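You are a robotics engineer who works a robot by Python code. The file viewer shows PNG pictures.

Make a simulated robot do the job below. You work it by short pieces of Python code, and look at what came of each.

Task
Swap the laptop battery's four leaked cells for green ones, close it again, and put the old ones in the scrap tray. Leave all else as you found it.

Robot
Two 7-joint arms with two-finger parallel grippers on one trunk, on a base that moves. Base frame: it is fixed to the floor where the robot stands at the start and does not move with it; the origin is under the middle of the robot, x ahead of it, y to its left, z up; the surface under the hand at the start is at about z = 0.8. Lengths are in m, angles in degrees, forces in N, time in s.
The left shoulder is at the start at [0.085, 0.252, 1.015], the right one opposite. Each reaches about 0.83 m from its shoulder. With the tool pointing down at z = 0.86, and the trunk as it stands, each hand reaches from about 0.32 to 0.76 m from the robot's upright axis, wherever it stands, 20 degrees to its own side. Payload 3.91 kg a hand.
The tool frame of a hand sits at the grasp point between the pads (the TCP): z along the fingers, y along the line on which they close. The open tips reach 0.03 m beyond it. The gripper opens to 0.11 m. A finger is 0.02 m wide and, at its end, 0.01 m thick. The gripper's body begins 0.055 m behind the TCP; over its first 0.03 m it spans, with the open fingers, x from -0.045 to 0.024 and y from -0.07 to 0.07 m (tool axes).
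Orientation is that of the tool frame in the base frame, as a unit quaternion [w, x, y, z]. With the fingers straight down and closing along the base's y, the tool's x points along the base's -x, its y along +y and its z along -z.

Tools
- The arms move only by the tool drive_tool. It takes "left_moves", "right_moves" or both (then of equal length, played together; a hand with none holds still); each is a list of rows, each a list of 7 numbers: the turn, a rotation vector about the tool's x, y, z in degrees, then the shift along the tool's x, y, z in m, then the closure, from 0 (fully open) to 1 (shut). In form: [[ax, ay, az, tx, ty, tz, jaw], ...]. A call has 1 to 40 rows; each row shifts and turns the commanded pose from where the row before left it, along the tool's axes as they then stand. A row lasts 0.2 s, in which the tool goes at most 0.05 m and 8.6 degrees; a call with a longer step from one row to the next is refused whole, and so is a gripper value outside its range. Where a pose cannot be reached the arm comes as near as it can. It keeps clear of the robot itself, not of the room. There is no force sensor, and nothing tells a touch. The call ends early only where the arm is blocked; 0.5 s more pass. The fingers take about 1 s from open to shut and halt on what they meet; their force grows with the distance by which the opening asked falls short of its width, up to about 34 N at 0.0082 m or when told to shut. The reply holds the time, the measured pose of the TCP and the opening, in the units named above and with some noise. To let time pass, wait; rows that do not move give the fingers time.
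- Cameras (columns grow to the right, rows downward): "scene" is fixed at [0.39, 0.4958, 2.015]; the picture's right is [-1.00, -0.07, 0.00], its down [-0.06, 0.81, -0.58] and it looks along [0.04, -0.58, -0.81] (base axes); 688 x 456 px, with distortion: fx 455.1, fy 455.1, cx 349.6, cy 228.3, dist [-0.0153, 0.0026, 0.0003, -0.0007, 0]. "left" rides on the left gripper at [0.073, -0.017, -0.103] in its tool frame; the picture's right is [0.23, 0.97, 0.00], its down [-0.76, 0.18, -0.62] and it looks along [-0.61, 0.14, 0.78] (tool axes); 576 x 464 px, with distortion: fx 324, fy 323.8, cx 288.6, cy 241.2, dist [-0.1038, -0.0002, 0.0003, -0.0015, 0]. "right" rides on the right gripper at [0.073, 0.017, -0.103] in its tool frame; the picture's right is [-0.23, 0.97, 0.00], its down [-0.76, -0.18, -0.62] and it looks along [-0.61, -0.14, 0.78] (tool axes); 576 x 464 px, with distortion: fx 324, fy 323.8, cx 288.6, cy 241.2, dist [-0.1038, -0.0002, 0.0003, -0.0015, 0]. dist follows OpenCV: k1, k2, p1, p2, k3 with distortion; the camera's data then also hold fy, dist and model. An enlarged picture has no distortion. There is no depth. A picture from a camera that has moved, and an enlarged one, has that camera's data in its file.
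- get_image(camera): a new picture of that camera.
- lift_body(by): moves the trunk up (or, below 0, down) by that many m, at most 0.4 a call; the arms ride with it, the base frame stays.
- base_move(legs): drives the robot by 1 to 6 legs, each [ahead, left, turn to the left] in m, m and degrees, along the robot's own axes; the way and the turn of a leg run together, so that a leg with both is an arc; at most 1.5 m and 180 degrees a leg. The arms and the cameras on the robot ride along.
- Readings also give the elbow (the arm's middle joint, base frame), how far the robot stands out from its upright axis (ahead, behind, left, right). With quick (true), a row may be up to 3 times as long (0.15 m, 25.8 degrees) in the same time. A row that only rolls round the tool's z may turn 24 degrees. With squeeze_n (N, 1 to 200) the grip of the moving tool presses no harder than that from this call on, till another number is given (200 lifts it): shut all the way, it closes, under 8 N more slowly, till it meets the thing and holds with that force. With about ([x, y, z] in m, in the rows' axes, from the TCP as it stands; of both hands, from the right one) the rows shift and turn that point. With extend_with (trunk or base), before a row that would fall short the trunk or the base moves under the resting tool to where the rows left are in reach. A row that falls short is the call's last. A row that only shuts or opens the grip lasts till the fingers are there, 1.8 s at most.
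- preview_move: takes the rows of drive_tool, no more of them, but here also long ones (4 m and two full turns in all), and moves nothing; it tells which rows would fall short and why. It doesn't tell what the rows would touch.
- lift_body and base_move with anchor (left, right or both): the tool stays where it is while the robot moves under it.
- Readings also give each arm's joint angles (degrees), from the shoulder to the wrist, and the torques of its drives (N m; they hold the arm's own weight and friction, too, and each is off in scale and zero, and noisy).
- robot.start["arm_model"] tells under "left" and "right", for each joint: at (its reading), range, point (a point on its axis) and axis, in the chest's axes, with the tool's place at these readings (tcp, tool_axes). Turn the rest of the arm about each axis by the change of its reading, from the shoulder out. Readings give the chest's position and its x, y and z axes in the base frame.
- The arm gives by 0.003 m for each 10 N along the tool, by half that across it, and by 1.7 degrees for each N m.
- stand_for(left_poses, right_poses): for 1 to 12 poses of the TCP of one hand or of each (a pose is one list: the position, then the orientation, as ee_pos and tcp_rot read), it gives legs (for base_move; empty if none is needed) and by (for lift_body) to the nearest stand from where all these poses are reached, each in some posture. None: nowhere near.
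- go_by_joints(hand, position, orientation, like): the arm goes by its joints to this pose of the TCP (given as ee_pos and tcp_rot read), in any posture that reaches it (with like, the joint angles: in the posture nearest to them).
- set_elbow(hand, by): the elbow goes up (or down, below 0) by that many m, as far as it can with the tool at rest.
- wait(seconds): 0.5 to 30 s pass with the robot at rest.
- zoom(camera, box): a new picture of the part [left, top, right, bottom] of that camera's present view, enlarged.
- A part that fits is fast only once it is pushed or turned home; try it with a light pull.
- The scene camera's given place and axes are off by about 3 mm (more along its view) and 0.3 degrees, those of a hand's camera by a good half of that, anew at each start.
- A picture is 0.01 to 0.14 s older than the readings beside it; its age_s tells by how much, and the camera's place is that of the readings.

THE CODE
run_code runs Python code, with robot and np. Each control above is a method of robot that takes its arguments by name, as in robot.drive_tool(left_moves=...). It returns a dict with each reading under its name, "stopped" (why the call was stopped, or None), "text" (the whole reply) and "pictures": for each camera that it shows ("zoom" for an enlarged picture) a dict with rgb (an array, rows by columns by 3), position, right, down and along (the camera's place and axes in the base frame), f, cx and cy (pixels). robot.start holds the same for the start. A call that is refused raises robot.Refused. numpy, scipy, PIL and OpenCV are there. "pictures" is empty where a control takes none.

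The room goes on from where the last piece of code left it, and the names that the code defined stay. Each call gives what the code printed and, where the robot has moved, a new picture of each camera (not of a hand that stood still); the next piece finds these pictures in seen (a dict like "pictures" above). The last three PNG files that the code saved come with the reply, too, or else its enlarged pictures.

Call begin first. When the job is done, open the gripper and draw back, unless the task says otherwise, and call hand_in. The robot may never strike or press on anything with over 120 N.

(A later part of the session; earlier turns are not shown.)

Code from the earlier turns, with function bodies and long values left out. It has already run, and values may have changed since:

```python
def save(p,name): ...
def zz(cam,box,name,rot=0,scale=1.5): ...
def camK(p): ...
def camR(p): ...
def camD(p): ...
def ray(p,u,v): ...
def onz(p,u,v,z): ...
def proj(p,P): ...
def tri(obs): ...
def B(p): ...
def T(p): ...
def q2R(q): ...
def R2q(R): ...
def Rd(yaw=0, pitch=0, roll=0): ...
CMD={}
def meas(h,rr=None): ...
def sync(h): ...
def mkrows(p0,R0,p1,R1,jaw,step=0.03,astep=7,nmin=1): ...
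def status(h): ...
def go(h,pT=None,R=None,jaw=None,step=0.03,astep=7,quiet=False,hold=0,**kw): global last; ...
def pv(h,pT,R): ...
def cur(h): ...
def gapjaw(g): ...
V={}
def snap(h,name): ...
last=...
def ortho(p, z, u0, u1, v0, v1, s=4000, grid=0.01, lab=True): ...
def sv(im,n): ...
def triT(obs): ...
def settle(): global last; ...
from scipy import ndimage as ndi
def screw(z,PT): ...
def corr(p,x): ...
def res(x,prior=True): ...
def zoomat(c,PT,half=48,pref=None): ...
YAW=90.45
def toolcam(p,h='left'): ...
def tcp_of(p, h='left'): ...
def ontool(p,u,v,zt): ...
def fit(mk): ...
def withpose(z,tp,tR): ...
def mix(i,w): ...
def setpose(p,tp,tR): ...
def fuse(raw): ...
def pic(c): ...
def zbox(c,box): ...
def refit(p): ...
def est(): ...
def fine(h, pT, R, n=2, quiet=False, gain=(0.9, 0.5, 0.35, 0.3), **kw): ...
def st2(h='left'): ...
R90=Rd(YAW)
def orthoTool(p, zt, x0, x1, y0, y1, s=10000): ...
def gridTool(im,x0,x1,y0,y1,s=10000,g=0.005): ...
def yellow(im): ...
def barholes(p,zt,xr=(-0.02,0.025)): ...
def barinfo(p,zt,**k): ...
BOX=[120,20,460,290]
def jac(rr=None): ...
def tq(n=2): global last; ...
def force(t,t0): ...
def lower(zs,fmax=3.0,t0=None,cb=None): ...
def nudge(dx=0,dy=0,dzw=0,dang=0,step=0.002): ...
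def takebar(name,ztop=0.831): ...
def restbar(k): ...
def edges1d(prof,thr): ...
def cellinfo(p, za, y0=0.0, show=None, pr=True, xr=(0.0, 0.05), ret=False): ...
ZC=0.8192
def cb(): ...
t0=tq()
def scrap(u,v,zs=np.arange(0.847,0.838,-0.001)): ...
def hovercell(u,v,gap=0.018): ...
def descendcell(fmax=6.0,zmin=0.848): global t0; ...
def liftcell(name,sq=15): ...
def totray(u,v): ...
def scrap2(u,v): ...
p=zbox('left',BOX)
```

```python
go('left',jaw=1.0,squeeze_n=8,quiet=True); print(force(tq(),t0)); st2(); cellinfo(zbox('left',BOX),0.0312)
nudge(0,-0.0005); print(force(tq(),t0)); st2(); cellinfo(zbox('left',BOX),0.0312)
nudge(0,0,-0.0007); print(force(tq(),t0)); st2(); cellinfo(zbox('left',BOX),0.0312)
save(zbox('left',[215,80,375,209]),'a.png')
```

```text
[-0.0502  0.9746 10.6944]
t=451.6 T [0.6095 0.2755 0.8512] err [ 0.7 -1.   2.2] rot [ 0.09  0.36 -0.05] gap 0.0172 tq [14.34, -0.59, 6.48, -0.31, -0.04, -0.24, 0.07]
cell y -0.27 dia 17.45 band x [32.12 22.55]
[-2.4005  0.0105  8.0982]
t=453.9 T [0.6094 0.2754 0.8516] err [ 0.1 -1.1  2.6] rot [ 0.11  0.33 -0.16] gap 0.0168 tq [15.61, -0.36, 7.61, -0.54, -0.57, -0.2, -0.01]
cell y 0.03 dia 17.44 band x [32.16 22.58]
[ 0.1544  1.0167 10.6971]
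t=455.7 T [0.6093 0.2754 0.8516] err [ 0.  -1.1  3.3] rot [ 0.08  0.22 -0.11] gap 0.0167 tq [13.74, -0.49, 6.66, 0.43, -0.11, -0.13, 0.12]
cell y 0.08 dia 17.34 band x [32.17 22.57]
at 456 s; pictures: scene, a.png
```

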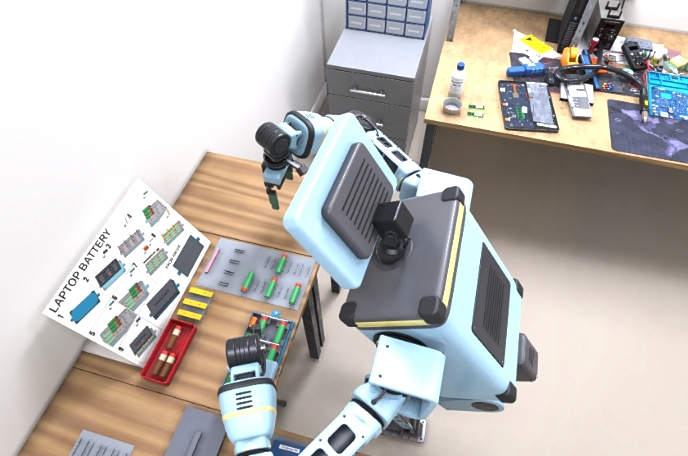

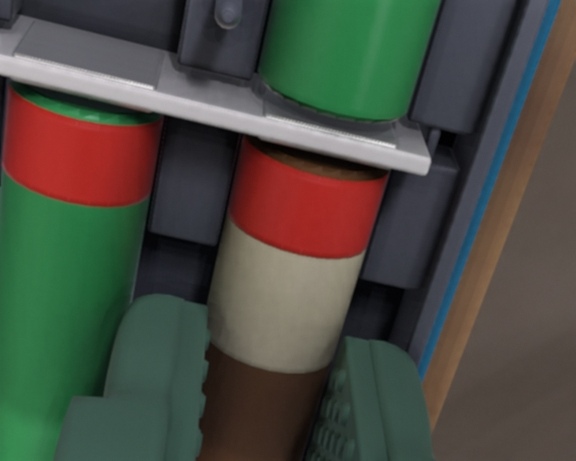

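```python
for dz in (0.003,0.002,0.002):
    go('left',cur('left')+[0,0,dz],quiet=True,step=0.001); F=force(tq(1),t0); print(np.round(F,1),T(est()[0]),last['left_finger_gap'],end=' '); p=zbox('left',BOX); cellinfo(p,0.0312)
for i in range(3):
    last=robot.wait(seconds=3); print(last['left_finger_gap'],end=' '); p=zbox('left',BOX); cellinfo(p,0.0312)
save(p,'a.png')
```

```text
[-3.8 -1.7  0.3] [0.6095 0.2755 0.8518] 0.0168 cell y 0.18 dia 17.34 band x [32.22 22.65]
[-2.1 -4.2 -2.1] [0.6091 0.276  0.8528] 0.0163 cell y 0.18 dia 17.34 band x [32.41 22.84]
[-1.8  0.9  9.5] [0.6089 0.2759 0.8582] 0.0004 cell y -0.71 dia 16.76 band x [33.84 24.7 ]
0.0004 cell y -0.61 dia 16.76 band x [33.86 24.7 ]
0.0004 cell y -0.51 dia 16.56 band x [33.86 24.7 ]
0.0004 cell y -0.56 dia 16.66 band x [33.85 24.69]
at 471 s; pictures: scene, left, a.png
```

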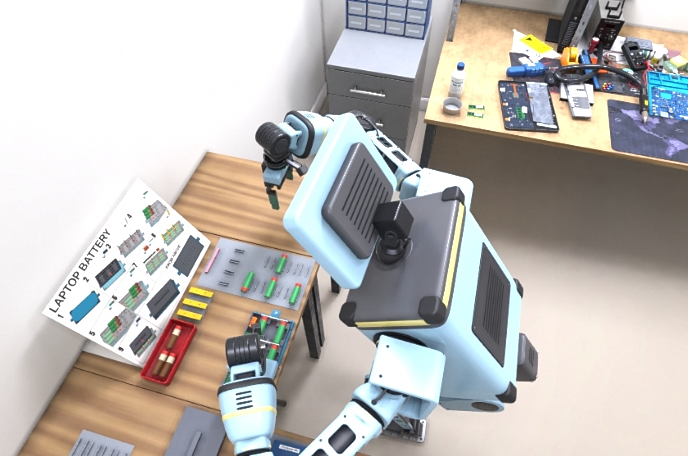

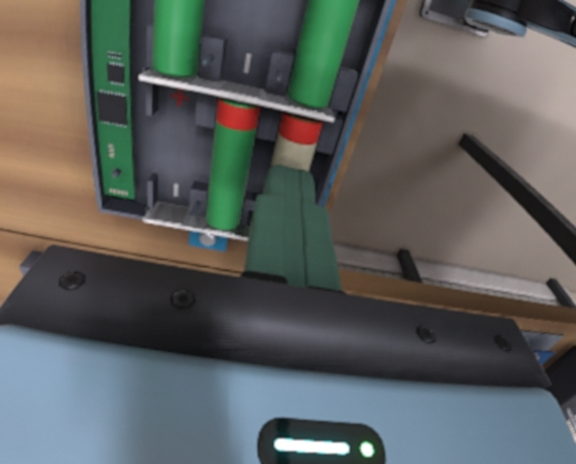

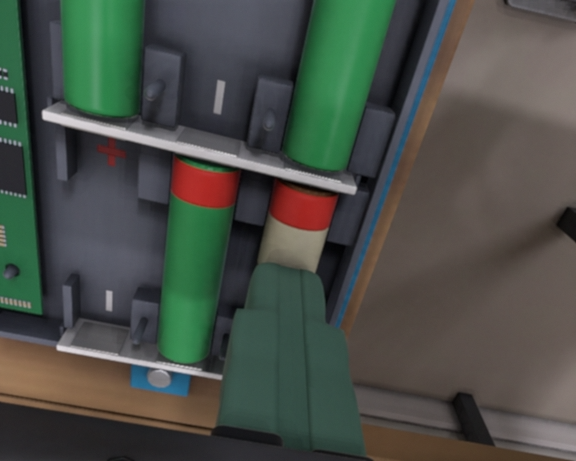

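```python
def tmove(dx=0,dy=0,dz=0,step=0.002):
    p,R=CMD['left']; go('left',T(p+R@np.array([dx,dy,dz])),quiet=True,step=step)
go('left',cur('left')+[0,0,0.012],quiet=True,step=0.004)
go('left',jaw=gapjaw(0.024),quiet=True,squeeze_n=20)
RTL=Rd(YAW,0,-4); zt=T(RTL[:,2]); print(zt)
CD=np.array([0.6090,0.2765,ZC])
fine('left',CD-zt*0.043,RTL,jaw=gapjaw(0.0178))
for i in range(3):
    y,r_,xs=cellinfo(zbox('left',BOX),0.043)
    ex=(xs[0]+xs[1])/2-0.0277; ey=y-0.0003
    if abs(ex)<0.0008 and abs(ey)<0.0004: break
    tmove(0.8*ex,0.7*ey); settle()
tmove(dz=0.004); t0=tq(); d=0.039
for s_ in [0.002,0.002]+[0.001]*9:
    tmove(dz=s_); d-=s_; F=force(tq(),t0); y,r_,xs=cellinfo(zbox('left',BOX),d,pr=False)
    print('d %.3f'%d,T(est()[0]),np.round(F,1),'y %.2f'%(y*1000),np.round(np.array(xs)*1000,1),last['left_finger_gap'])
    if F[2]>12: break
save(zbox('left',[215,80,375,209]),'a.png')
```

```text
[-0.0698 -0.0005 -0.9976]
t=478.5 T [0.6119 0.278  0.8621] err [-0.1  1.5 -0. ] rot [ 0.22  0.   -0.06] gap 0.0178 tq [18.16, -0.22, 9.83, -0.68, -0.01, 0.0, -0.01]
cell y 0.69 dia 17.56 band x [33.03 23.3 ]
d 0.037 [0.6112 0.2767 0.8555] [ 0.2 -0.4  0.7] y 0.93 [32.2 22.4] 0.0178
d 0.035 [0.6115 0.2761 0.8548] [-0.1 -0.4  5.3] y 0.49 [32.5 22.9] 0.0178
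d 0.034 [0.6114 0.2758 0.8546] [-0.2  0.   3.8] y 0.39 [32.8 23.2] 0.0178
d 0.033 [0.6116 0.2762 0.8518] [-1.5 -0.6  3.3] y 0.43 [32.2 22.5] 0.0177
d 0.032 [0.6115 0.2761 0.8514] [-0.8 -0.7  3.8] y 0.23 [32.3 22.7] 0.0178
d 0.031 [0.6119 0.2764 0.8508] [-0.5 -0.3  7.5] y 0.24 [32.4 22.8] 0.0178
d 0.030 [0.6119 0.2764 0.8506] [-0.2 -0.   7.8] y 0.13 [32.7 23.1] 0.0177
d 0.029 [0.6113 0.2757 0.851 ] [-0.7  0.3 10.8] y 0.09 [33.  23.5] 0.0178
d 0.028 [0.6113 0.2757 0.8509] [-0.5  0.4 10.6] y -0.07 [33.3 23.9] 0.0178
d 0.027 [0.6114 0.2757 0.8507] [-0.9  0.5 12.7] y -0.12 [33.5 24.2] 0.0178
at 494 s; pictures: scene, left, a.png
```

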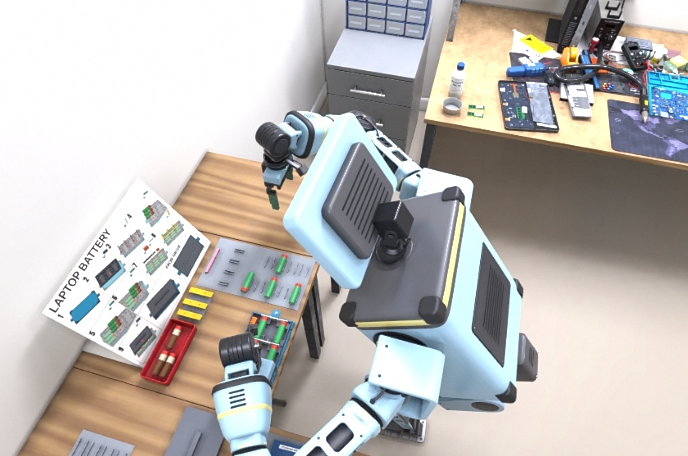

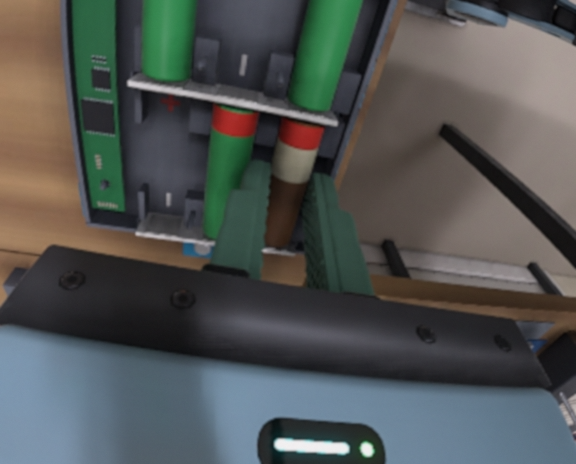

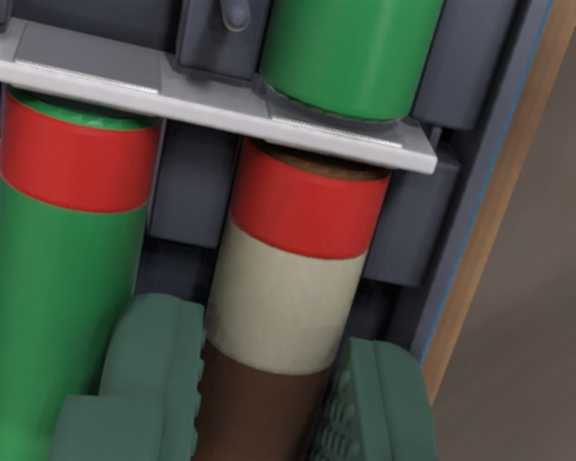

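```python
go('left',jaw=1.0,squeeze_n=20,quiet=True); F=force(tq(1),t0); print(F); st2()
V['cD1']=zbox('left',BOX); cellinfo(V['cD1'],0.0312)
for dz in (0.003,0.0015,0.0015,0.002,0.003):
    go('left',cur('left')+[0,0,dz],quiet=True,step=0.0015); F=force(tq(1),t0); print(np.round(F,1),T(est()[0]),last['left_finger_gap'],end=' '); p=zbox('left',BOX); cellinfo(p,0.0312)
    if F[2]<-8 or last['left_finger_gap']<0.012: break
for i in range(2):
    last=robot.wait(seconds=2); print(last['left_finger_gap'],end=' '); p=zbox('left',BOX); cellinfo(p,0.0312)
sv(np.hstack([V['cD1']['rgb'],p['rgb']]),'a.png')
```

```text
[-1.2862  0.9001 14.7309]
t=495.4 T [0.6105 0.276  0.8501] err [-0.4 -0.6  3.9] rot [0.33 0.22 0.15] gap 0.0169 tq [13.78, -0.23, 6.04, 0.12, -0.39, -0.39, 0.08]
cell y 0.43 dia 17.24 band x [32.15 22.48]
[ 0.2 -3.   8.9] [0.6102 0.2767 0.8509] 0.0169 cell y 0.48 dia 17.14 band x [32.16 22.48]
[-1.5 -2.8  5.1] [0.6108 0.2764 0.8507] 0.0168 cell y 0.58 dia 17.14 band x [32.14 22.48]
[0.  0.1 0.7] [0.6106 0.2759 0.8519] 0.0168 cell y 0.48 dia 17.14 band x [32.14 22.48]
[ 0.4 -0.4  0.2] [0.6107 0.2766 0.8541] 0.0168 cell y 0.13 dia 17.64 band x [32.11 22.47]
[ 0.4 -0.3 -0. ] [0.61   0.2755 0.8567] 0.0168 cell y -0.02 dia 17.93 band x [32.11 22.48]
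0.0168 cell y -0.02 dia 17.93 band x [32.11 22.48]
0.0168 cell y -0.02 dia 17.93 band x [32.12 22.48]
at 506 s; pictures: scene, left, a.png
```

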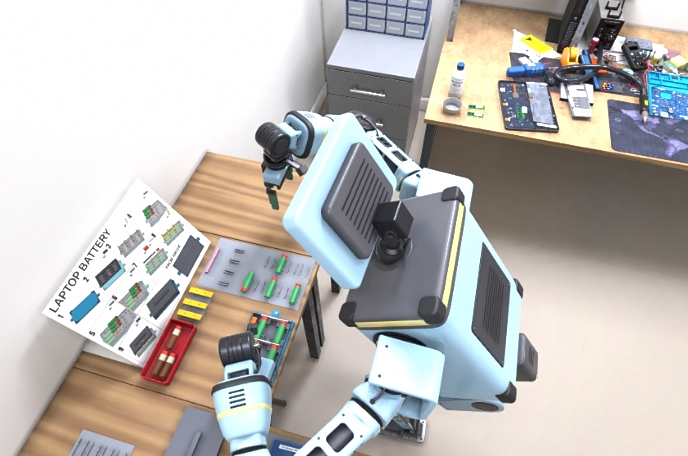

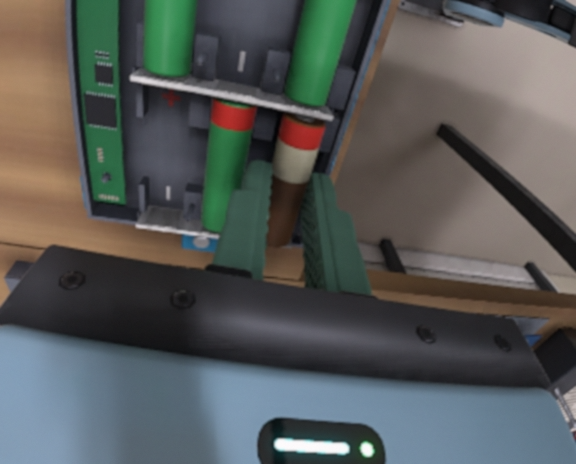

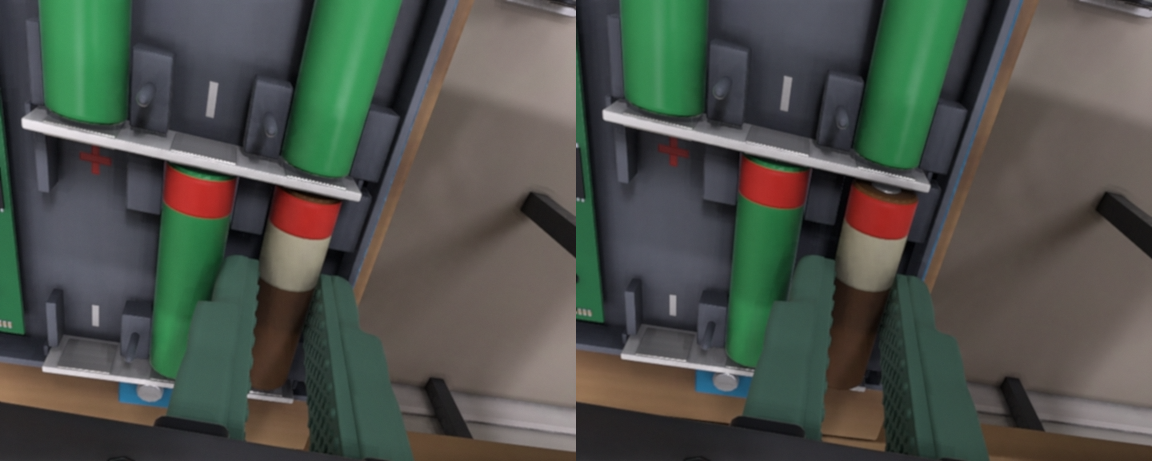

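```python
go('left',cur('left')+[0,0,0.006],quiet=True,step=0.002)
go('left',cur('left')+[0,0,0.012],quiet=True,step=0.004); settle(); cellinfo(zbox('left',BOX),0.0312)
go('left',cur('left')+[0.01,0,0.015],R90,quiet=True,step=0.006)
go('left',[0.867,0.222,0.893],quiet=True,step=0.02); print(last['left_finger_gap'])
fine('left',[0.867,0.222,0.872],R90,n=3)
sv(ortho(zbox('left',[150,0,450,240]),0.8275,0.83,0.93,0.15,0.27,7000,0.005),'b.png')
go('left',[0.867,0.222,0.862],step=0.004,quiet=True); t0=tq()
lower([0.859,0.857,0.855,0.853,0.851,0.849,0.847,0.846,0.845,0.844,0.843],2.5,t0=t0)
save(zbox('left',[150,0,450,240]),'a.png')
```

```text
cell y -0.02 dia 17.74 band x [32.11 22.48]
0.0168
t=516.9 T [0.8674 0.2209 0.8717] err [ 0.4 -1.1 -0.3] rot [ 0.19 -0.16 -0.27] gap 0.0168 tq [32.67, 0.42, 8.97, -0.1, -0.15, 0.07, 0.05]
z 0.8590 est [0.867  0.2215 0.8594] F [-0.  -0.3  0.6]
z 0.8570 est [0.8671 0.2213 0.8589] F [-0.2  0.2  1. ]
z 0.8550 est [0.8677 0.2215 0.8559] F [ 0.  -0.1  0.8]
z 0.8530 est [0.8676 0.2218 0.8538] F [-0.1  0.   0.3]
z 0.8510 est [0.8681 0.2213 0.8514] F [-0.   0.4  0.3]
z 0.8490 est [0.868  0.2216 0.8501] F [-0.5  0.4  6.2]
at 529 s; pictures: scene, left, b.png, a.png
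```

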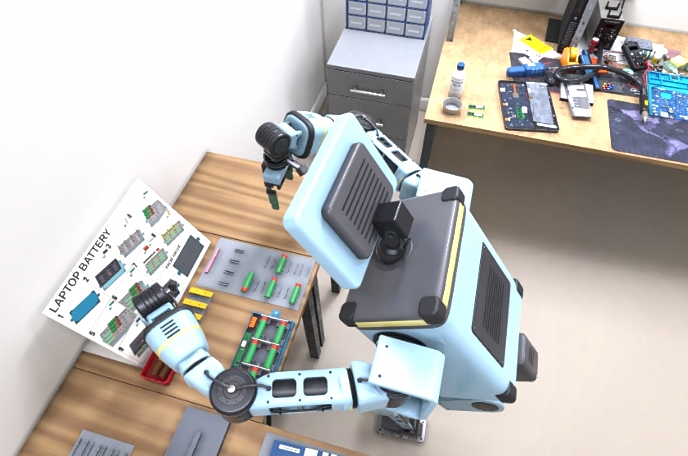

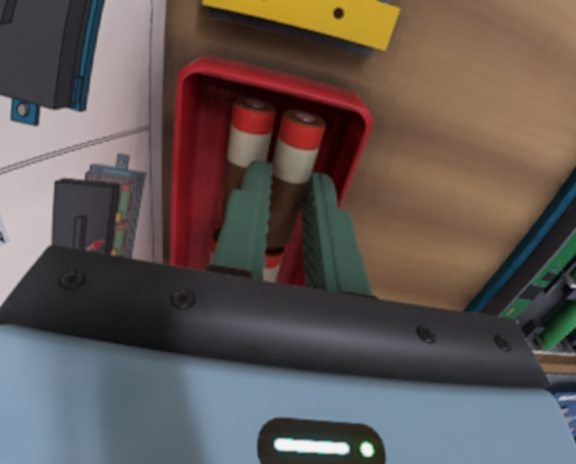

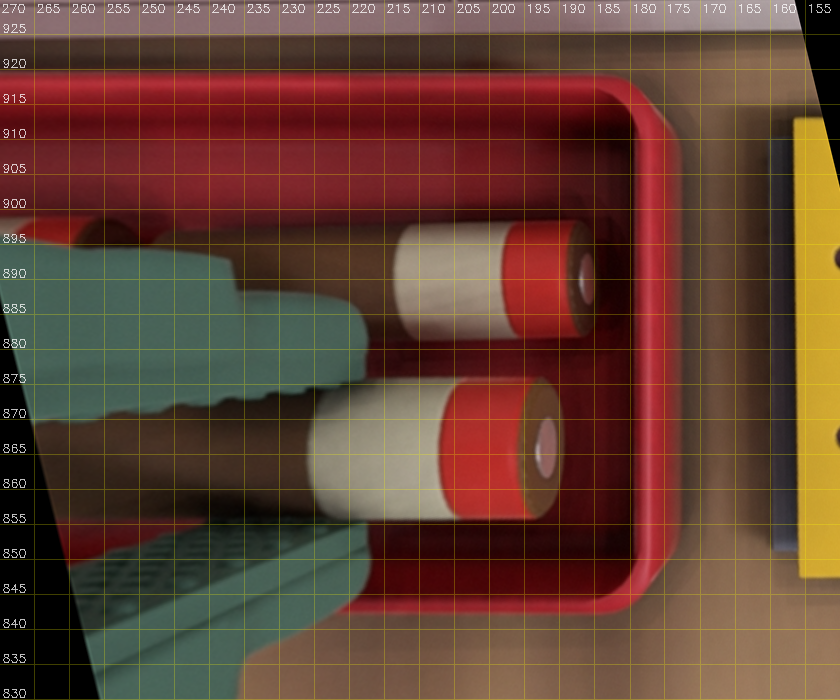

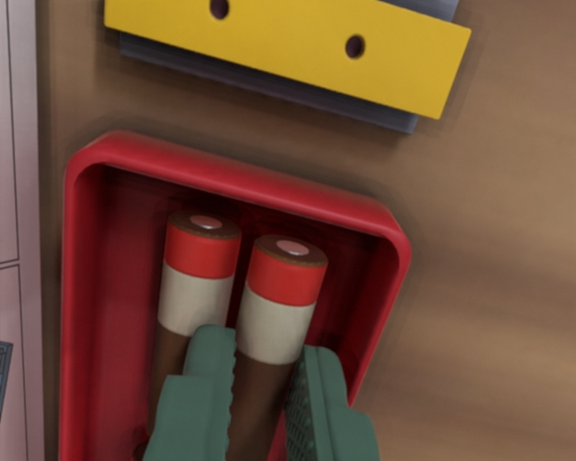

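```python
go('left',cur('left')+[0,0,0.001],quiet=True)
go('left',jaw=gapjaw(0.0205),quiet=True); settle(); print(last['left_finger_gap'])
go('left',cur('left')+[0,0,0.02],step=0.003,quiet=True)
go('left',cur('left')+[0,0,0.035],step=0.01,quiet=True); settle()
save(zbox('left',[100,0,476,300]),'a.png')
go('left',[0.685,-0.01,0.93],quiet=True,jaw=0.0)
fine('left',[0.685,-0.01,0.93],R90,n=1)
V['g0']=zbox('left',[60,0,520,300]); print(last['left_joint angles'])
sv(ortho(V['g0'],0.811,0.58,0.80,-0.10,0.06,4500,0.01),'b.png')
save(zbox('scene',[130,300,320,420]),'c.png')
```

```text
0.0206
t=538.0 T [ 0.6857 -0.0099  0.9309] err [0.7 0.1 0.9] rot [-0.23  0.14  0.23] gap 0.1096 tq [26.88, 0.94, 10.83, -1.29, -0.11, 0.0, 0.05]
[135.6, 13.2, -84.6, 93.0, -79.0, 97.0, -8.1]
at 538 s; pictures: scene, left, a.png, b.png, c.png
```

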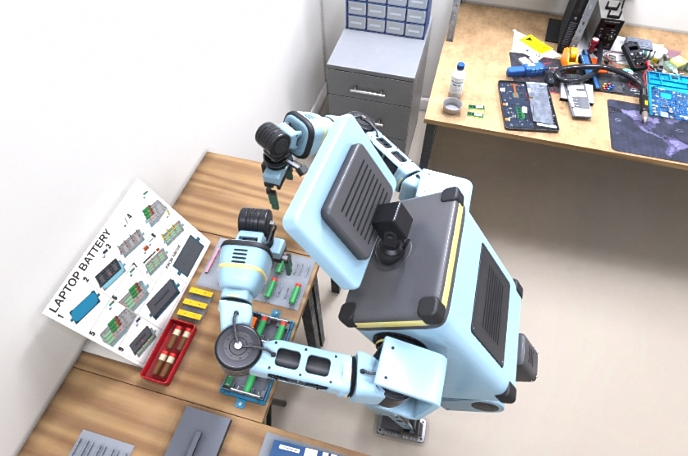

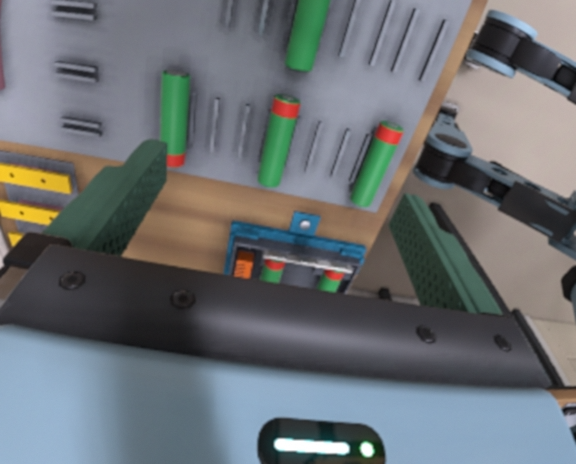

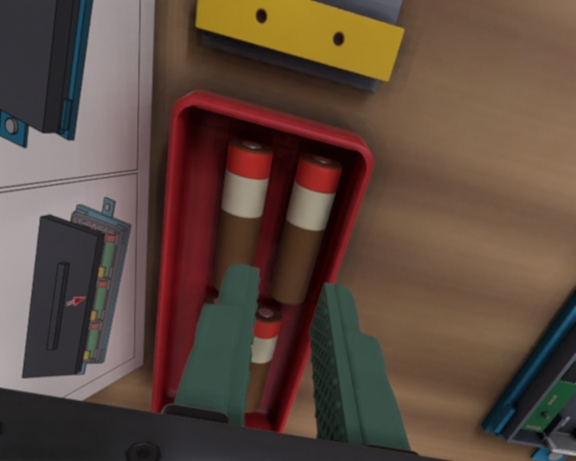

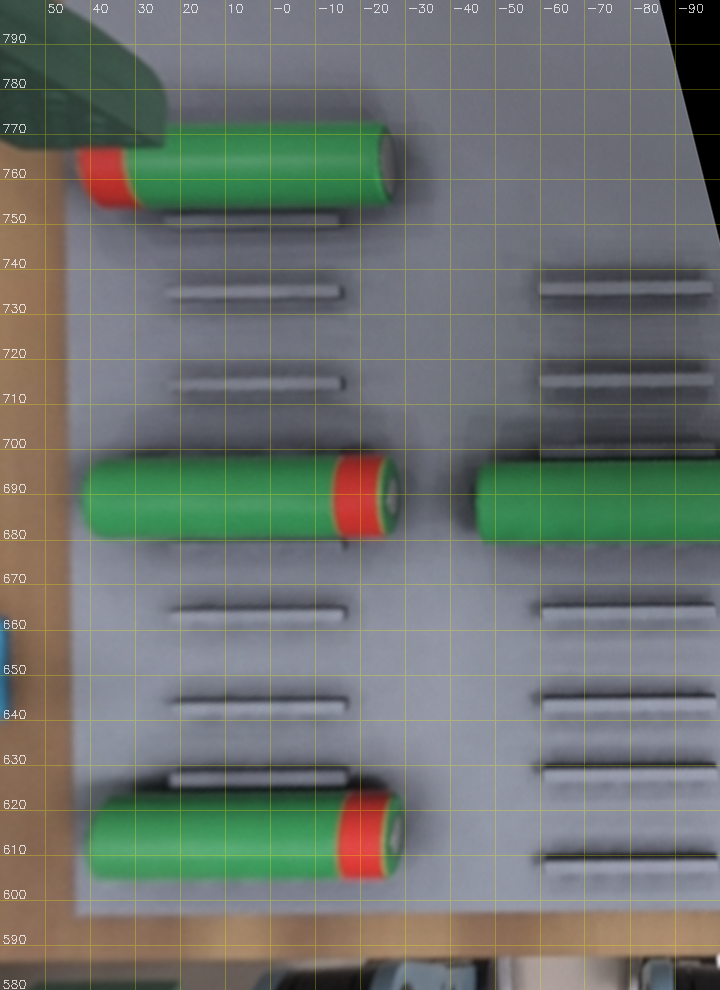

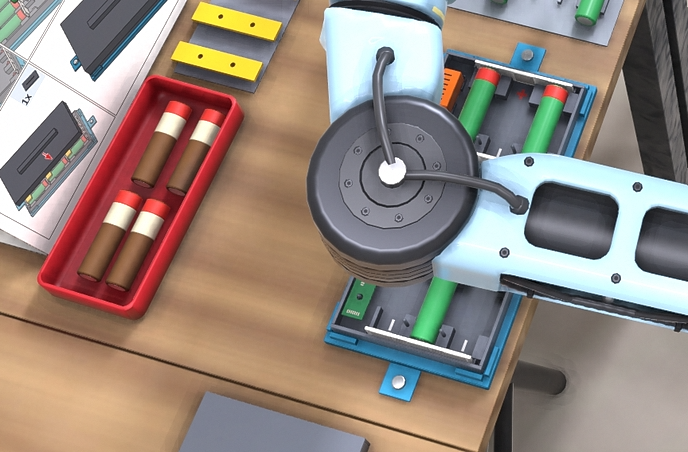

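```python
last=robot.wait(seconds=0.5); sync('right')
go('right',[0.66,-0.36,0.985],step=0.03)
ZG=0.8102
def pickgreen(u,v,R=R90,name='g'):
    global t0
    go('left',[u,v,0.885],R,quiet=True,jaw=gapjaw(0.026))
    fine('left',[u,v,0.856],R,n=3)
    for i in range(3):
        y,r_,xs=cellinfo(zbox('left',BOX),0.856-ZG)
        ex=xs[-1]-0.023; ey=y-0.0001
        if abs(ex)<0.001 and abs(ey)<0.0006: break
        nudge(0.8*ex,0.8*ey)
    c=cur('left'); t0=tq(); zs=[]
    for z in (0.848,0.845,0.843,0.8412):
        go('left',[c[0],c[1],z],quiet=True,step=0.003); settle(); zs.append(T(est()[0])[2]-z)
    print('z errs',np.round(np.array(zs)*1000,1))
    go('left',[c[0],c[1],0.8407-np.mean(zs)],quiet=True); F=force(tq(),t0); print(F); st2()
    p=zbox('left',BOX); cellinfo(p,0.0305)
    go('left',jaw=1.0,squeeze_n=18,quiet=True); F=force(tq(),t0); print(F); st2()
    V[name+'1']=zbox('left',BOX); cellinfo(V[name+'1'],0.0305)
    for dz in (0.004,0.012):
        go('left',cur('left')+[0,0,dz],quiet=True,step=0.002); settle(); print(last['left_finger_gap'],end=' '); p=zbox('left',BOX); cellinfo(p,0.0305)
    V[name+'2']=p; sv(np.hstack([V[name+'1']['rgb'],p['rgb']]),'a.png')
pickgreen(0.6148,0.006,name='g3')
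```

```text
right t=539.9 T [ 0.6601 -0.3594  0.9853] err mm [0.1 0.6 0.3] rot err [0. 0. 0.] gap 0.1099 stopped None
t=545.4 T [0.6159 0.006  0.8556] err [ 1.1 -0.  -0.4] rot [ 0.23  0.2  -0.18] gap 0.0261 tq [24.63, 0.35, 10.48, -0.18, -0.04, 0.02, -0.02]
cell y 3.33 dia 17.43 band x [31.57 22.46]
cell y 1.14 dia 17.46 band x [32.04 22.92]
cell y 0.14 dia 17.47 band x [31.77 22.66]
z errs [-0.2  0.6 -0.3  0.5]
[0.3774 0.1009 0.3261]
t=554.4 T [0.6117 0.007  0.8409] err [0.3 0.6 0.4] rot [ 0.2   0.21 -0.12] gap 0.0261 tq [24.47, 0.17, 10.45, -0.11, -0.11, 0.03, 0.06]
cell y 0.18 dia 17.54 band x [32.85 23.68]
[0.0408 0.2876 0.2221]
t=556.4 T [0.6118 0.007  0.8418] err [0.4 0.6 1.2] rot [-0.02 -0.25 -0.15] gap 0.017 tq [24.4, 0.54, 10.95, -0.48, -0.13, -0.05, 0.01]
cell y 0.08 dia 17.54 band x [32.78 23.61]
0.017 cell y 0.08 dia 17.54 band x [32.78 23.62]
0.017 cell y 0.08 dia 17.54 band x [32.77 23.62]
at 560 s; pictures: scene, right, left, a.png
```

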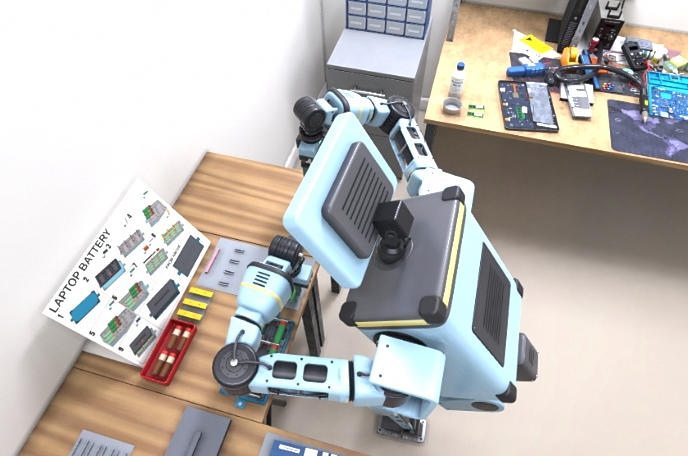

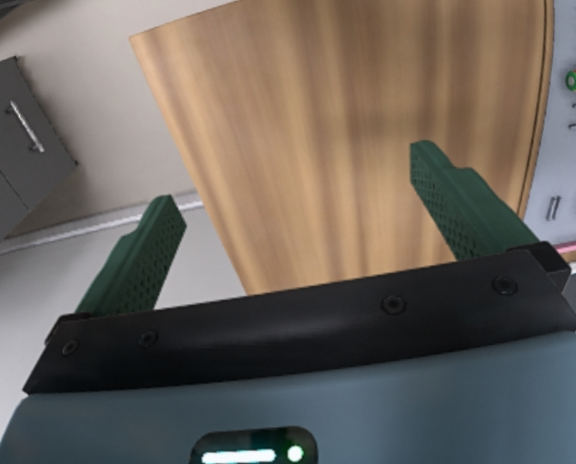

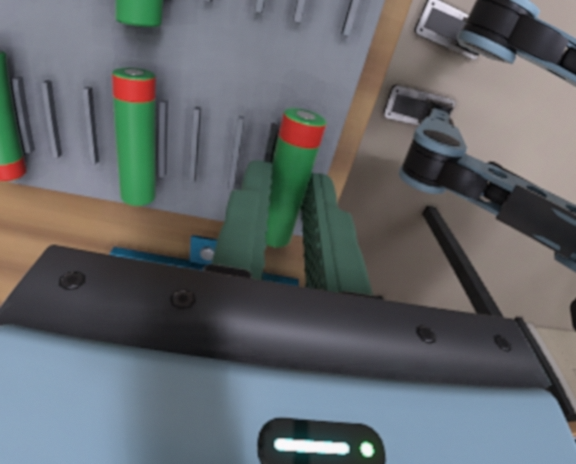

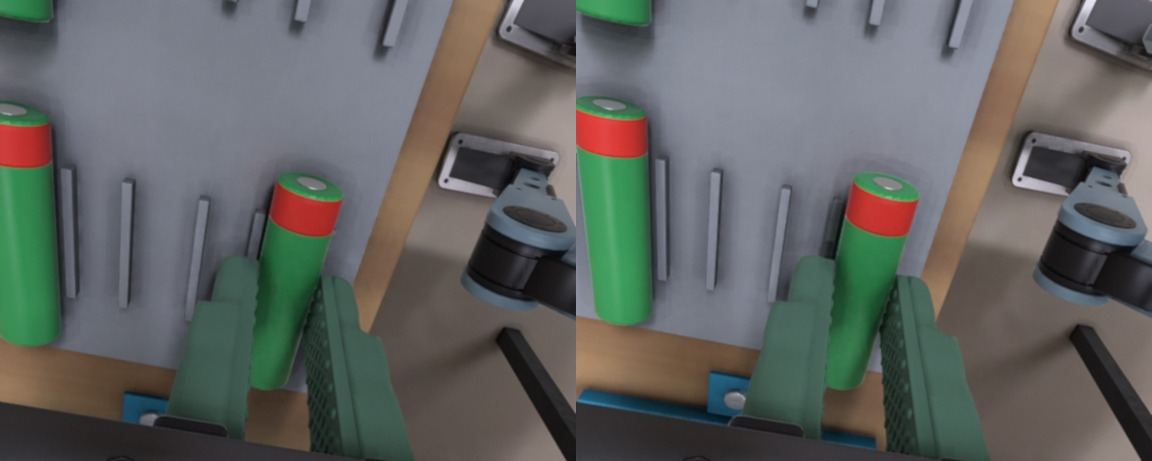

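```python
def topline(p,zt,y=0.0,x0=-0.04,x1=0.045):
    im=orthoTool(p,zt,x0,x1,y-0.001,y+0.001,20000).astype(float).mean(1)
    g=np.linalg.norm(np.gradient(ndi.gaussian_filter1d(im,3,axis=0),axis=0),axis=1)
    pk=[i for i in range(5,len(g)-5) if g[i]==g[max(0,i-14):i+15].max() and g[i]>1.0]
    return [(round((x1-(i+.5)/20000)*1000,2),round(g[i],1)) for i in pk]
for k in ['cA3','cB3','cC3','g32']: print(k,topline(V[k],0.0312-0.0092))
go('left',cur('left')+[0,0,0.025],quiet=True,step=0.008)
go('left',[0.638,0.1365,0.885],quiet=True,step=0.02)
fine('left',[0.638,0.1365,0.871],R90)
p=zbox('left',BOX); save(p,'a.png')
cellinfo(p,0.0305); print(topline(p,0.0305-0.0092))
for y0 in (-0.028,0.028): cellinfo(p,0.871-ZC,y0); print(topline(p,0.871-ZC-0.0092,y0))
```

```text
cA3 [(43.77, np.float64(19.9)), (41.48, np.float64(17.8)), (37.82, np.float64(7.6)), (36.88, np.float64(8.2)), (34.48, np.float64(11.9)), (32.22, np.float64(4.5)), (22.62, np.float64(11.7)), (6.77, np.float64(7.7)), (-30.73, np.float64(6.0))]
cB3 [(42.27, np.float64(16.3)), (39.93, np.float64(14.2)), (37.77, np.float64(6.2)), (36.82, np.float64(8.7)), (34.37, np.float64(14.7)), (32.12, np.float64(4.3)), (30.82, np.float64(1.6)), (22.52, np.float64(11.2)), (6.68, np.float64(7.4)), (-30.88, np.float64(2.0))]
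cC3 [(44.07, np.float64(4.8)), (42.42, np.float64(17.6)), (40.08, np.float64(14.3)), (37.57, np.float64(6.1)), (36.62, np.float64(8.2)), (34.17, np.float64(14.2)), (31.92, np.float64(4.1)), (22.32, np.float64(11.3)), (6.37, np.float64(7.4)), (-31.38, np.float64(3.1))]
g32 [(42.37, np.float64(1.3)), (37.52, np.float64(6.2)), (35.07, np.float64(11.5)), (32.77, np.float64(10.6)), (23.22, np.float64(8.3)), (-30.88, np.float64(3.1))]
t=565.9 T [0.6387 0.1373 0.871 ] err [0.7 0.8 0. ] rot [-0.18  0.24  0.36] gap 0.017 tq [23.18, -0.39, 10.68, -0.6, -0.1, 0.0, 0.05]
cell y -0.02 dia 17.93 band x [32.78 23.61]
[(43.73, np.float64(18.9)), (41.37, np.float64(14.6)), (38.77, np.float64(13.9)), (35.27, np.float64(9.8)), (33.02, np.float64(9.7)), (23.52, np.float64(7.4)), (-30.27, np.float64(2.4))]
cell y -27.26 dia 17.92 band x [33.39 24.27]
[(44.52, np.float64(1.1)), (42.88, np.float64(1.6)), (40.33, np.float64(3.6)), (38.88, np.float64(13.4)), (36.23, np.float64(17.3)), (34.82, np.float64(7.8)), (33.62, np.float64(8.0)), (24.17, np.float64(7.2)), (-30.58, np.float64(3.4)), (-31.88, np.float64(5.3)), (-33.88, np.float64(10.0)), (-36.27, np.float64(3.0))]
cell y 29.08 dia 16.31 band x [33.33 24.3 ]
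[(44.32, np.float64(2.8)), (43.17, np.float64(3.7)), (41.17, np.float64(3.5)), (40.22, np.float64(3.5)), (38.77, np.float64(14.5)), (36.17, np.float64(17.4)), (34.67, np.float64(8.0)), (33.52, np.float64(7.8)), (24.12, np.float64(7.1))]
at 566 s; pictures: scene, left, a.png
```

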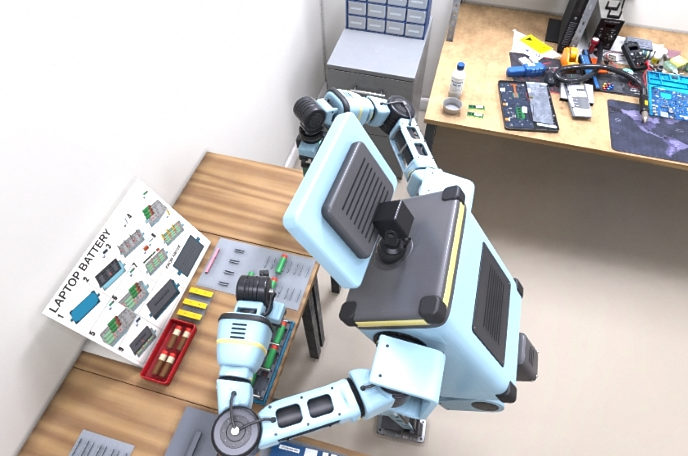

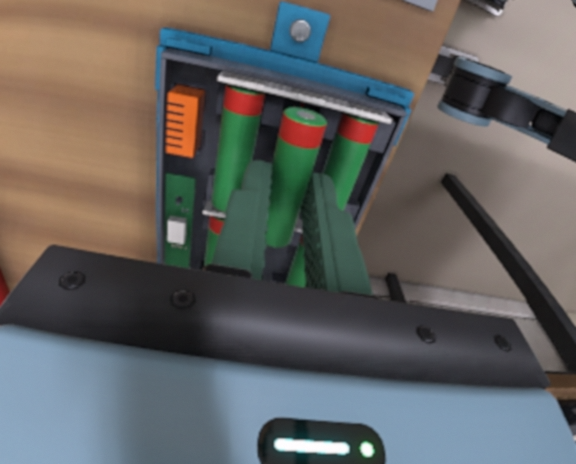

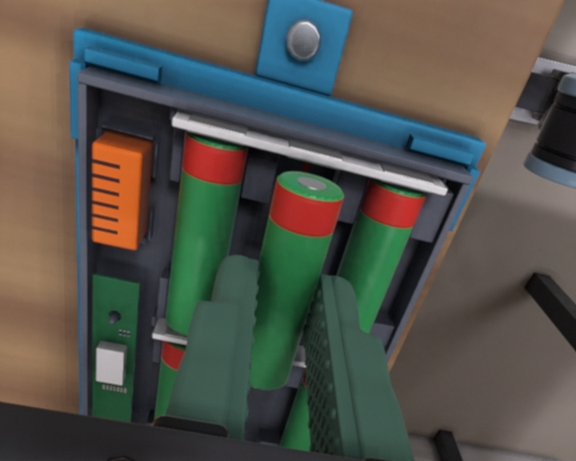

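```python
def tl(p,za,y=0.0): return [(float(a),float(b)) for a,b in topline(p,za-0.0092,y) if (15<a<36) or a<-27]
print('cA0',tl(V['cA0'],0.875-ZC,0),'|',tl(V['cA0'],0.875-ZC,-0.0305))
for k in ['cA1','cB1']: print(k,tl(V[k],0.0312,0),'|',tl(V[k],0.0312,-0.028),'|',tl(V[k],0.0312,0.028))
print('now',tl(p,0.0305,0),'|',tl(p,0.871-ZC,-0.0272))
im1=gridTool(orthoTool(V['cB1'],0.022,-0.04,0.045,-0.042,0.016),-0.04,0.045,-0.042,0.016)
im2=gridTool(orthoTool(p,0.871-ZC-0.0092,-0.04,0.045,-0.042,0.016),-0.04,0.045,-0.042,0.016)
sv(np.hstack([im1,im2]),'a.png')
```

```text
cA0 [(35.17, 6.6), (34.07, 5.3), (24.47, 11.8), (-29.88, 11.6), (-31.48, 3.4), (-33.23, 12.8), (-35.73, 3.6)] | [(35.12, 7.7), (34.07, 7.9), (24.52, 7.0), (-28.87, 1.6), (-30.18, 5.2), (-31.48, 3.9), (-33.42, 10.1), (-35.48, 2.9)]
cA1 [(34.87, 19.3), (33.42, 6.1), (32.22, 5.5), (30.92, 1.4), (22.62, 12.2), (-31.73, 8.4), (-33.33, 4.9), (-35.17, 11.3), (-37.73, 3.1)] | [(34.67, 19.4), (33.27, 8.3), (32.02, 9.1), (22.52, 8.2), (-32.12, 3.8), (-33.48, 4.7), (-35.38, 7.2), (-37.78, 2.2)] | [(35.02, 20.0), (33.62, 8.6), (32.38, 8.8), (22.92, 8.2)]
cB1 [(34.77, 17.7), (33.33, 6.1), (32.08, 5.1), (22.47, 10.9), (-31.88, 11.0), (-33.52, 4.4), (-35.32, 12.2), (-37.78, 3.7)] | [(34.77, 17.6), (33.38, 8.3), (32.12, 8.4), (22.62, 7.5), (-32.02, 4.4), (-33.42, 4.1), (-35.23, 6.7), (-37.82, 2.1)] | [(34.73, 16.9), (33.22, 7.6), (32.02, 8.0), (22.57, 7.1)]
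now [(35.27, 9.8), (33.02, 9.7), (23.52, 7.4), (-30.27, 2.4)] | [(34.82, 7.9), (33.58, 8.1), (24.12, 7.2), (-30.58, 2.0), (-31.88, 3.4), (-33.83, 5.8), (-36.32, 1.8)]
at 566 s; pictures: a.png
```

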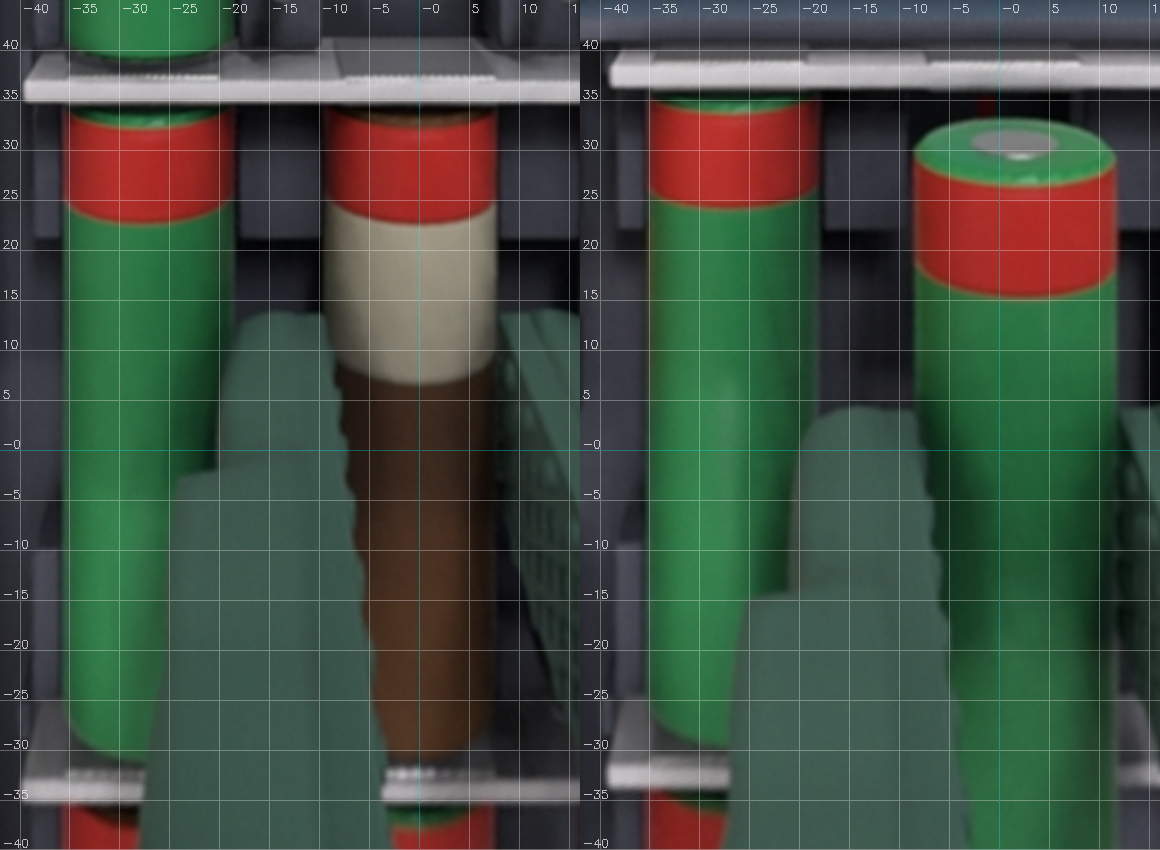

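```python
def seaterr(nbs,za,zoff=0.0,pr=True):
    p=zbox('left',BOX); y,r_,xs=cellinfo(p,za,pr=False); xh=xs[-1]
    d=cur('left')[2]+zoff-ZC; ex=[];ey=[]
    for s_ in nbs:
        yn,_,xn=cellinfo(p,d,0.028*s_,pr=False)
        ex.append(xn[-1]-xh-s_*0.0002); ey.append(yn-(0.0281 if s_>0 else -0.028)-0.0001)
    if pr: print('held y %.2f x %.2f  ex'%(y*1000,xh*1000),np.round(np.array(ex)*1000,2),'ey',np.round(np.array(ey)*1000,2),end=' ')
    return np.mean(ex),np.mean(ey),p
def insert(nbs,za=0.0303,zstop=0.8525):
    global t0
    zerr=[]
    for i in range(4):
        zerr.append(T(est()[0])[2]-cur('left')[2])
        ex,ey,p=seaterr(nbs,za,np.mean(zerr)); print()
        if abs(ex)<0.0004 and abs(ey)<0.0004: break
        nudge(0.7*ex,0.7*ey)
    t0=tq(); z=cur('left')[2]
    while z+np.mean(zerr)>zstop+0.0003:
        z=max(z-0.0015,zstop-np.mean(zerr)); c=cur('left')
        go('left',[c[0],c[1],z],quiet=True); F=force(tq(1),t0); ze=T(est()[0])[2]
        if F[2]<2: zerr.append(ze-z)
        ex,ey,p=seaterr(nbs,za,np.mean(zerr)); print('z %.4f est %.4f'%(z,ze),'F',np.round(F,1),last['left_finger_gap'])
        if F[2]>3.0: print('resistance'); break
        if abs(ex)>0.0005 or abs(ey)>0.0005:
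            pp,R=CMD['left']; CMD_new=pp+R@np.array([0.6*ex*(abs(ex)>0.0005),0.6*ey*(abs(ey)>0.0005),0]); go('left',T(CMD_new),quiet=True)
    print('mean zerr',np.mean(zerr)); save(p,'a.png')
nudge(0,0,0,0.35)
insert([-1,1])
```

```text
held y -0.02 x 23.70  ex [0.31 0.44] ey [0.34 0.78] 
held y -0.07 x 23.69  ex [-0.59 -0.46] ey [0.64 1.02] 
held y -0.02 x 23.69  ex [0.36 0.49] ey [-0.61 -0.42] 
held y -0.07 x 23.70  ex [-0.67 -0.54] ey [-0.26 -0.12] 
held y -0.02 x 23.69  ex [0.34 0.48] ey [0.34 0.93] z 0.8695 est 0.8691 F [-0.  -0.7 -0.6] 0.017
held y -0.07 x 23.69  ex [0.44 0.56] ey [-0.11  0.22] z 0.8680 est 0.8688 F [-0.2 -0.1  0.3] 0.017
held y -0.07 x 23.69  ex [0.52 0.65] ey [-0.06 -0.08] z 0.8665 est 0.8671 F [-0.1 -0.9 -0.1] 0.017
held y -0.22 x 23.70  ex [-0.17 -0.03] ey [-0.11  0.17] z 0.8650 est 0.8661 F [-0.1 -0.6 -0.6] 0.017
held y -0.17 x 23.70  ex [-0.51 -0.38] ey [-1.   -0.53] z 0.8635 est 0.8644 F [-0.2 -0.7 -1. ] 0.017
held y -0.17 x 23.69  ex [-0.15  0.  ] ey [0.09 0.42] z 0.8620 est 0.8628 F [ 0.1  0.  -1.3] 0.017
held y -0.12 x 23.69  ex [-0.21 -0.08] ey [0.09 0.67] z 0.8605 est 0.8607 F [-0.2 -0.4 -2.1] 0.017
held y -0.12 x 23.69  ex [-0.14  0.01] ey [0.15 0.41] z 0.8590 est 0.8600 F [-0.1 -0.3 -1.3] 0.017
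held y -0.12 x 23.70  ex [-0.37 -0.22] ey [0.1 0.5] z 0.8575 est 0.8579 F [-0.3 -0.4 -0.9] 0.017
held y -0.07 x 23.70  ex [-0.21 -0.07] ey [0.15 0.45] z 0.8560 est 0.8562 F [ 0.  -0.7 -1.4] 0.017
held y -0.02 x 23.70  ex [-0.59 -0.44] ey [-0.8  -0.35] z 0.8545 est 0.8550 F [-0.1 -0.1 -0.4] 0.017
held y 0.08 x 23.70  ex [-0.51 -0.36] ey [0.25 0.79] z 0.8530 est 0.8530 F [-0.1 -0.4 -0.3] 0.017
held y 0.03 x 23.70  ex [-0.14  0.01] ey [0.35 0.49] z 0.8520 est 0.8530 F [-0.1 -0.3 -0.1] 0.017
mean zerr 0.0004883154465510288
at 587 s; pictures: scene, left, a.png
```

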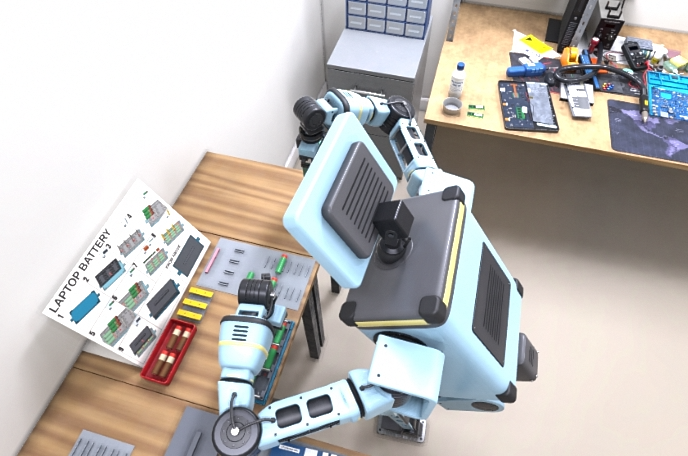

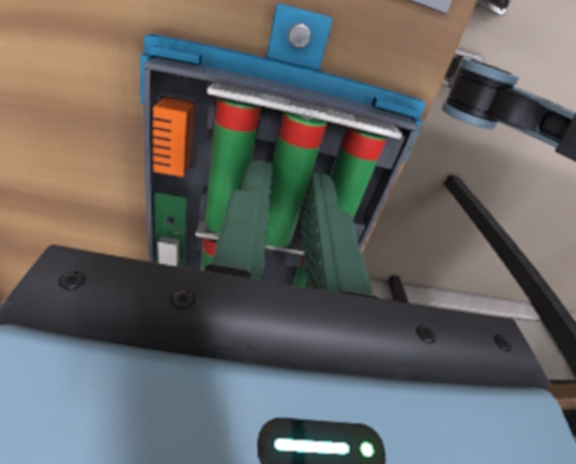

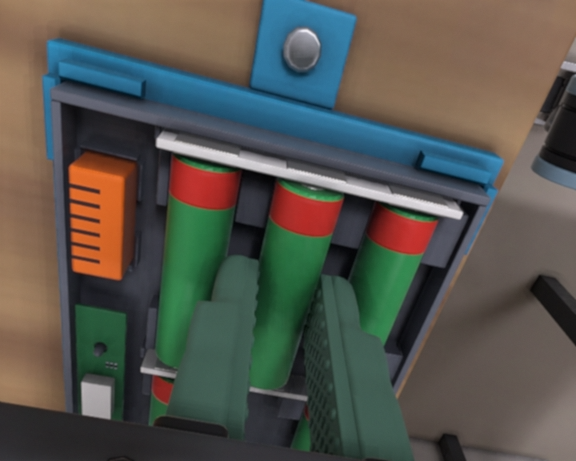

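```python
def release(nbs):
    go('left',jaw=gapjaw(0.0192),quiet=True); F=force(tq(),t0); print('open',np.round(F,1),last['left_finger_gap'])
    def rep():
        p=zbox('left',BOX); d=T(est()[0])[2]-ZC
        for y0 in [0]+[0.028*s_ for s_ in nbs]: cellinfo(p,d,y0)
        return p
    p1=rep()
    go('left',cur('left')+[0,0,0.003],quiet=True,step=0.001); F=force(tq(1),t0); print('up',np.round(F,1),last['left_finger_gap']); rep()
    go('left',cur('left')+[0,0,0.009],quiet=True,step=0.002); settle(); p2=rep()
    sv(np.hstack([p1['rgb'],p2['rgb']]),'a.png')
release([-1,1])
```

```text
open [-2.8  0.7  5.5] 0.0192
cell y 0.14 dia 17.45 band x [33.58 24.46]
cell y -28.05 dia 17.89 band x [32.6  23.43]
cell y 28.34 dia 16.35 band x [33.12 24.03]
up [-0.1 -0.1 -0.4] 0.0195
cell y 1.23 dia 17.44 band x [33.37 24.24]
cell y -27.00 dia 18.01 band x [32.38 23.2 ]
cell y 29.39 dia 16.44 band x [32.93 23.83]
cell y 1.19 dia 17.55 band x [33.84 24.71]
cell y -27.21 dia 18.02 band x [32.86 23.68]
cell y 29.41 dia 16.53 band x [33.38 24.28]
at 592 s; pictures: scene, left, a.png
```

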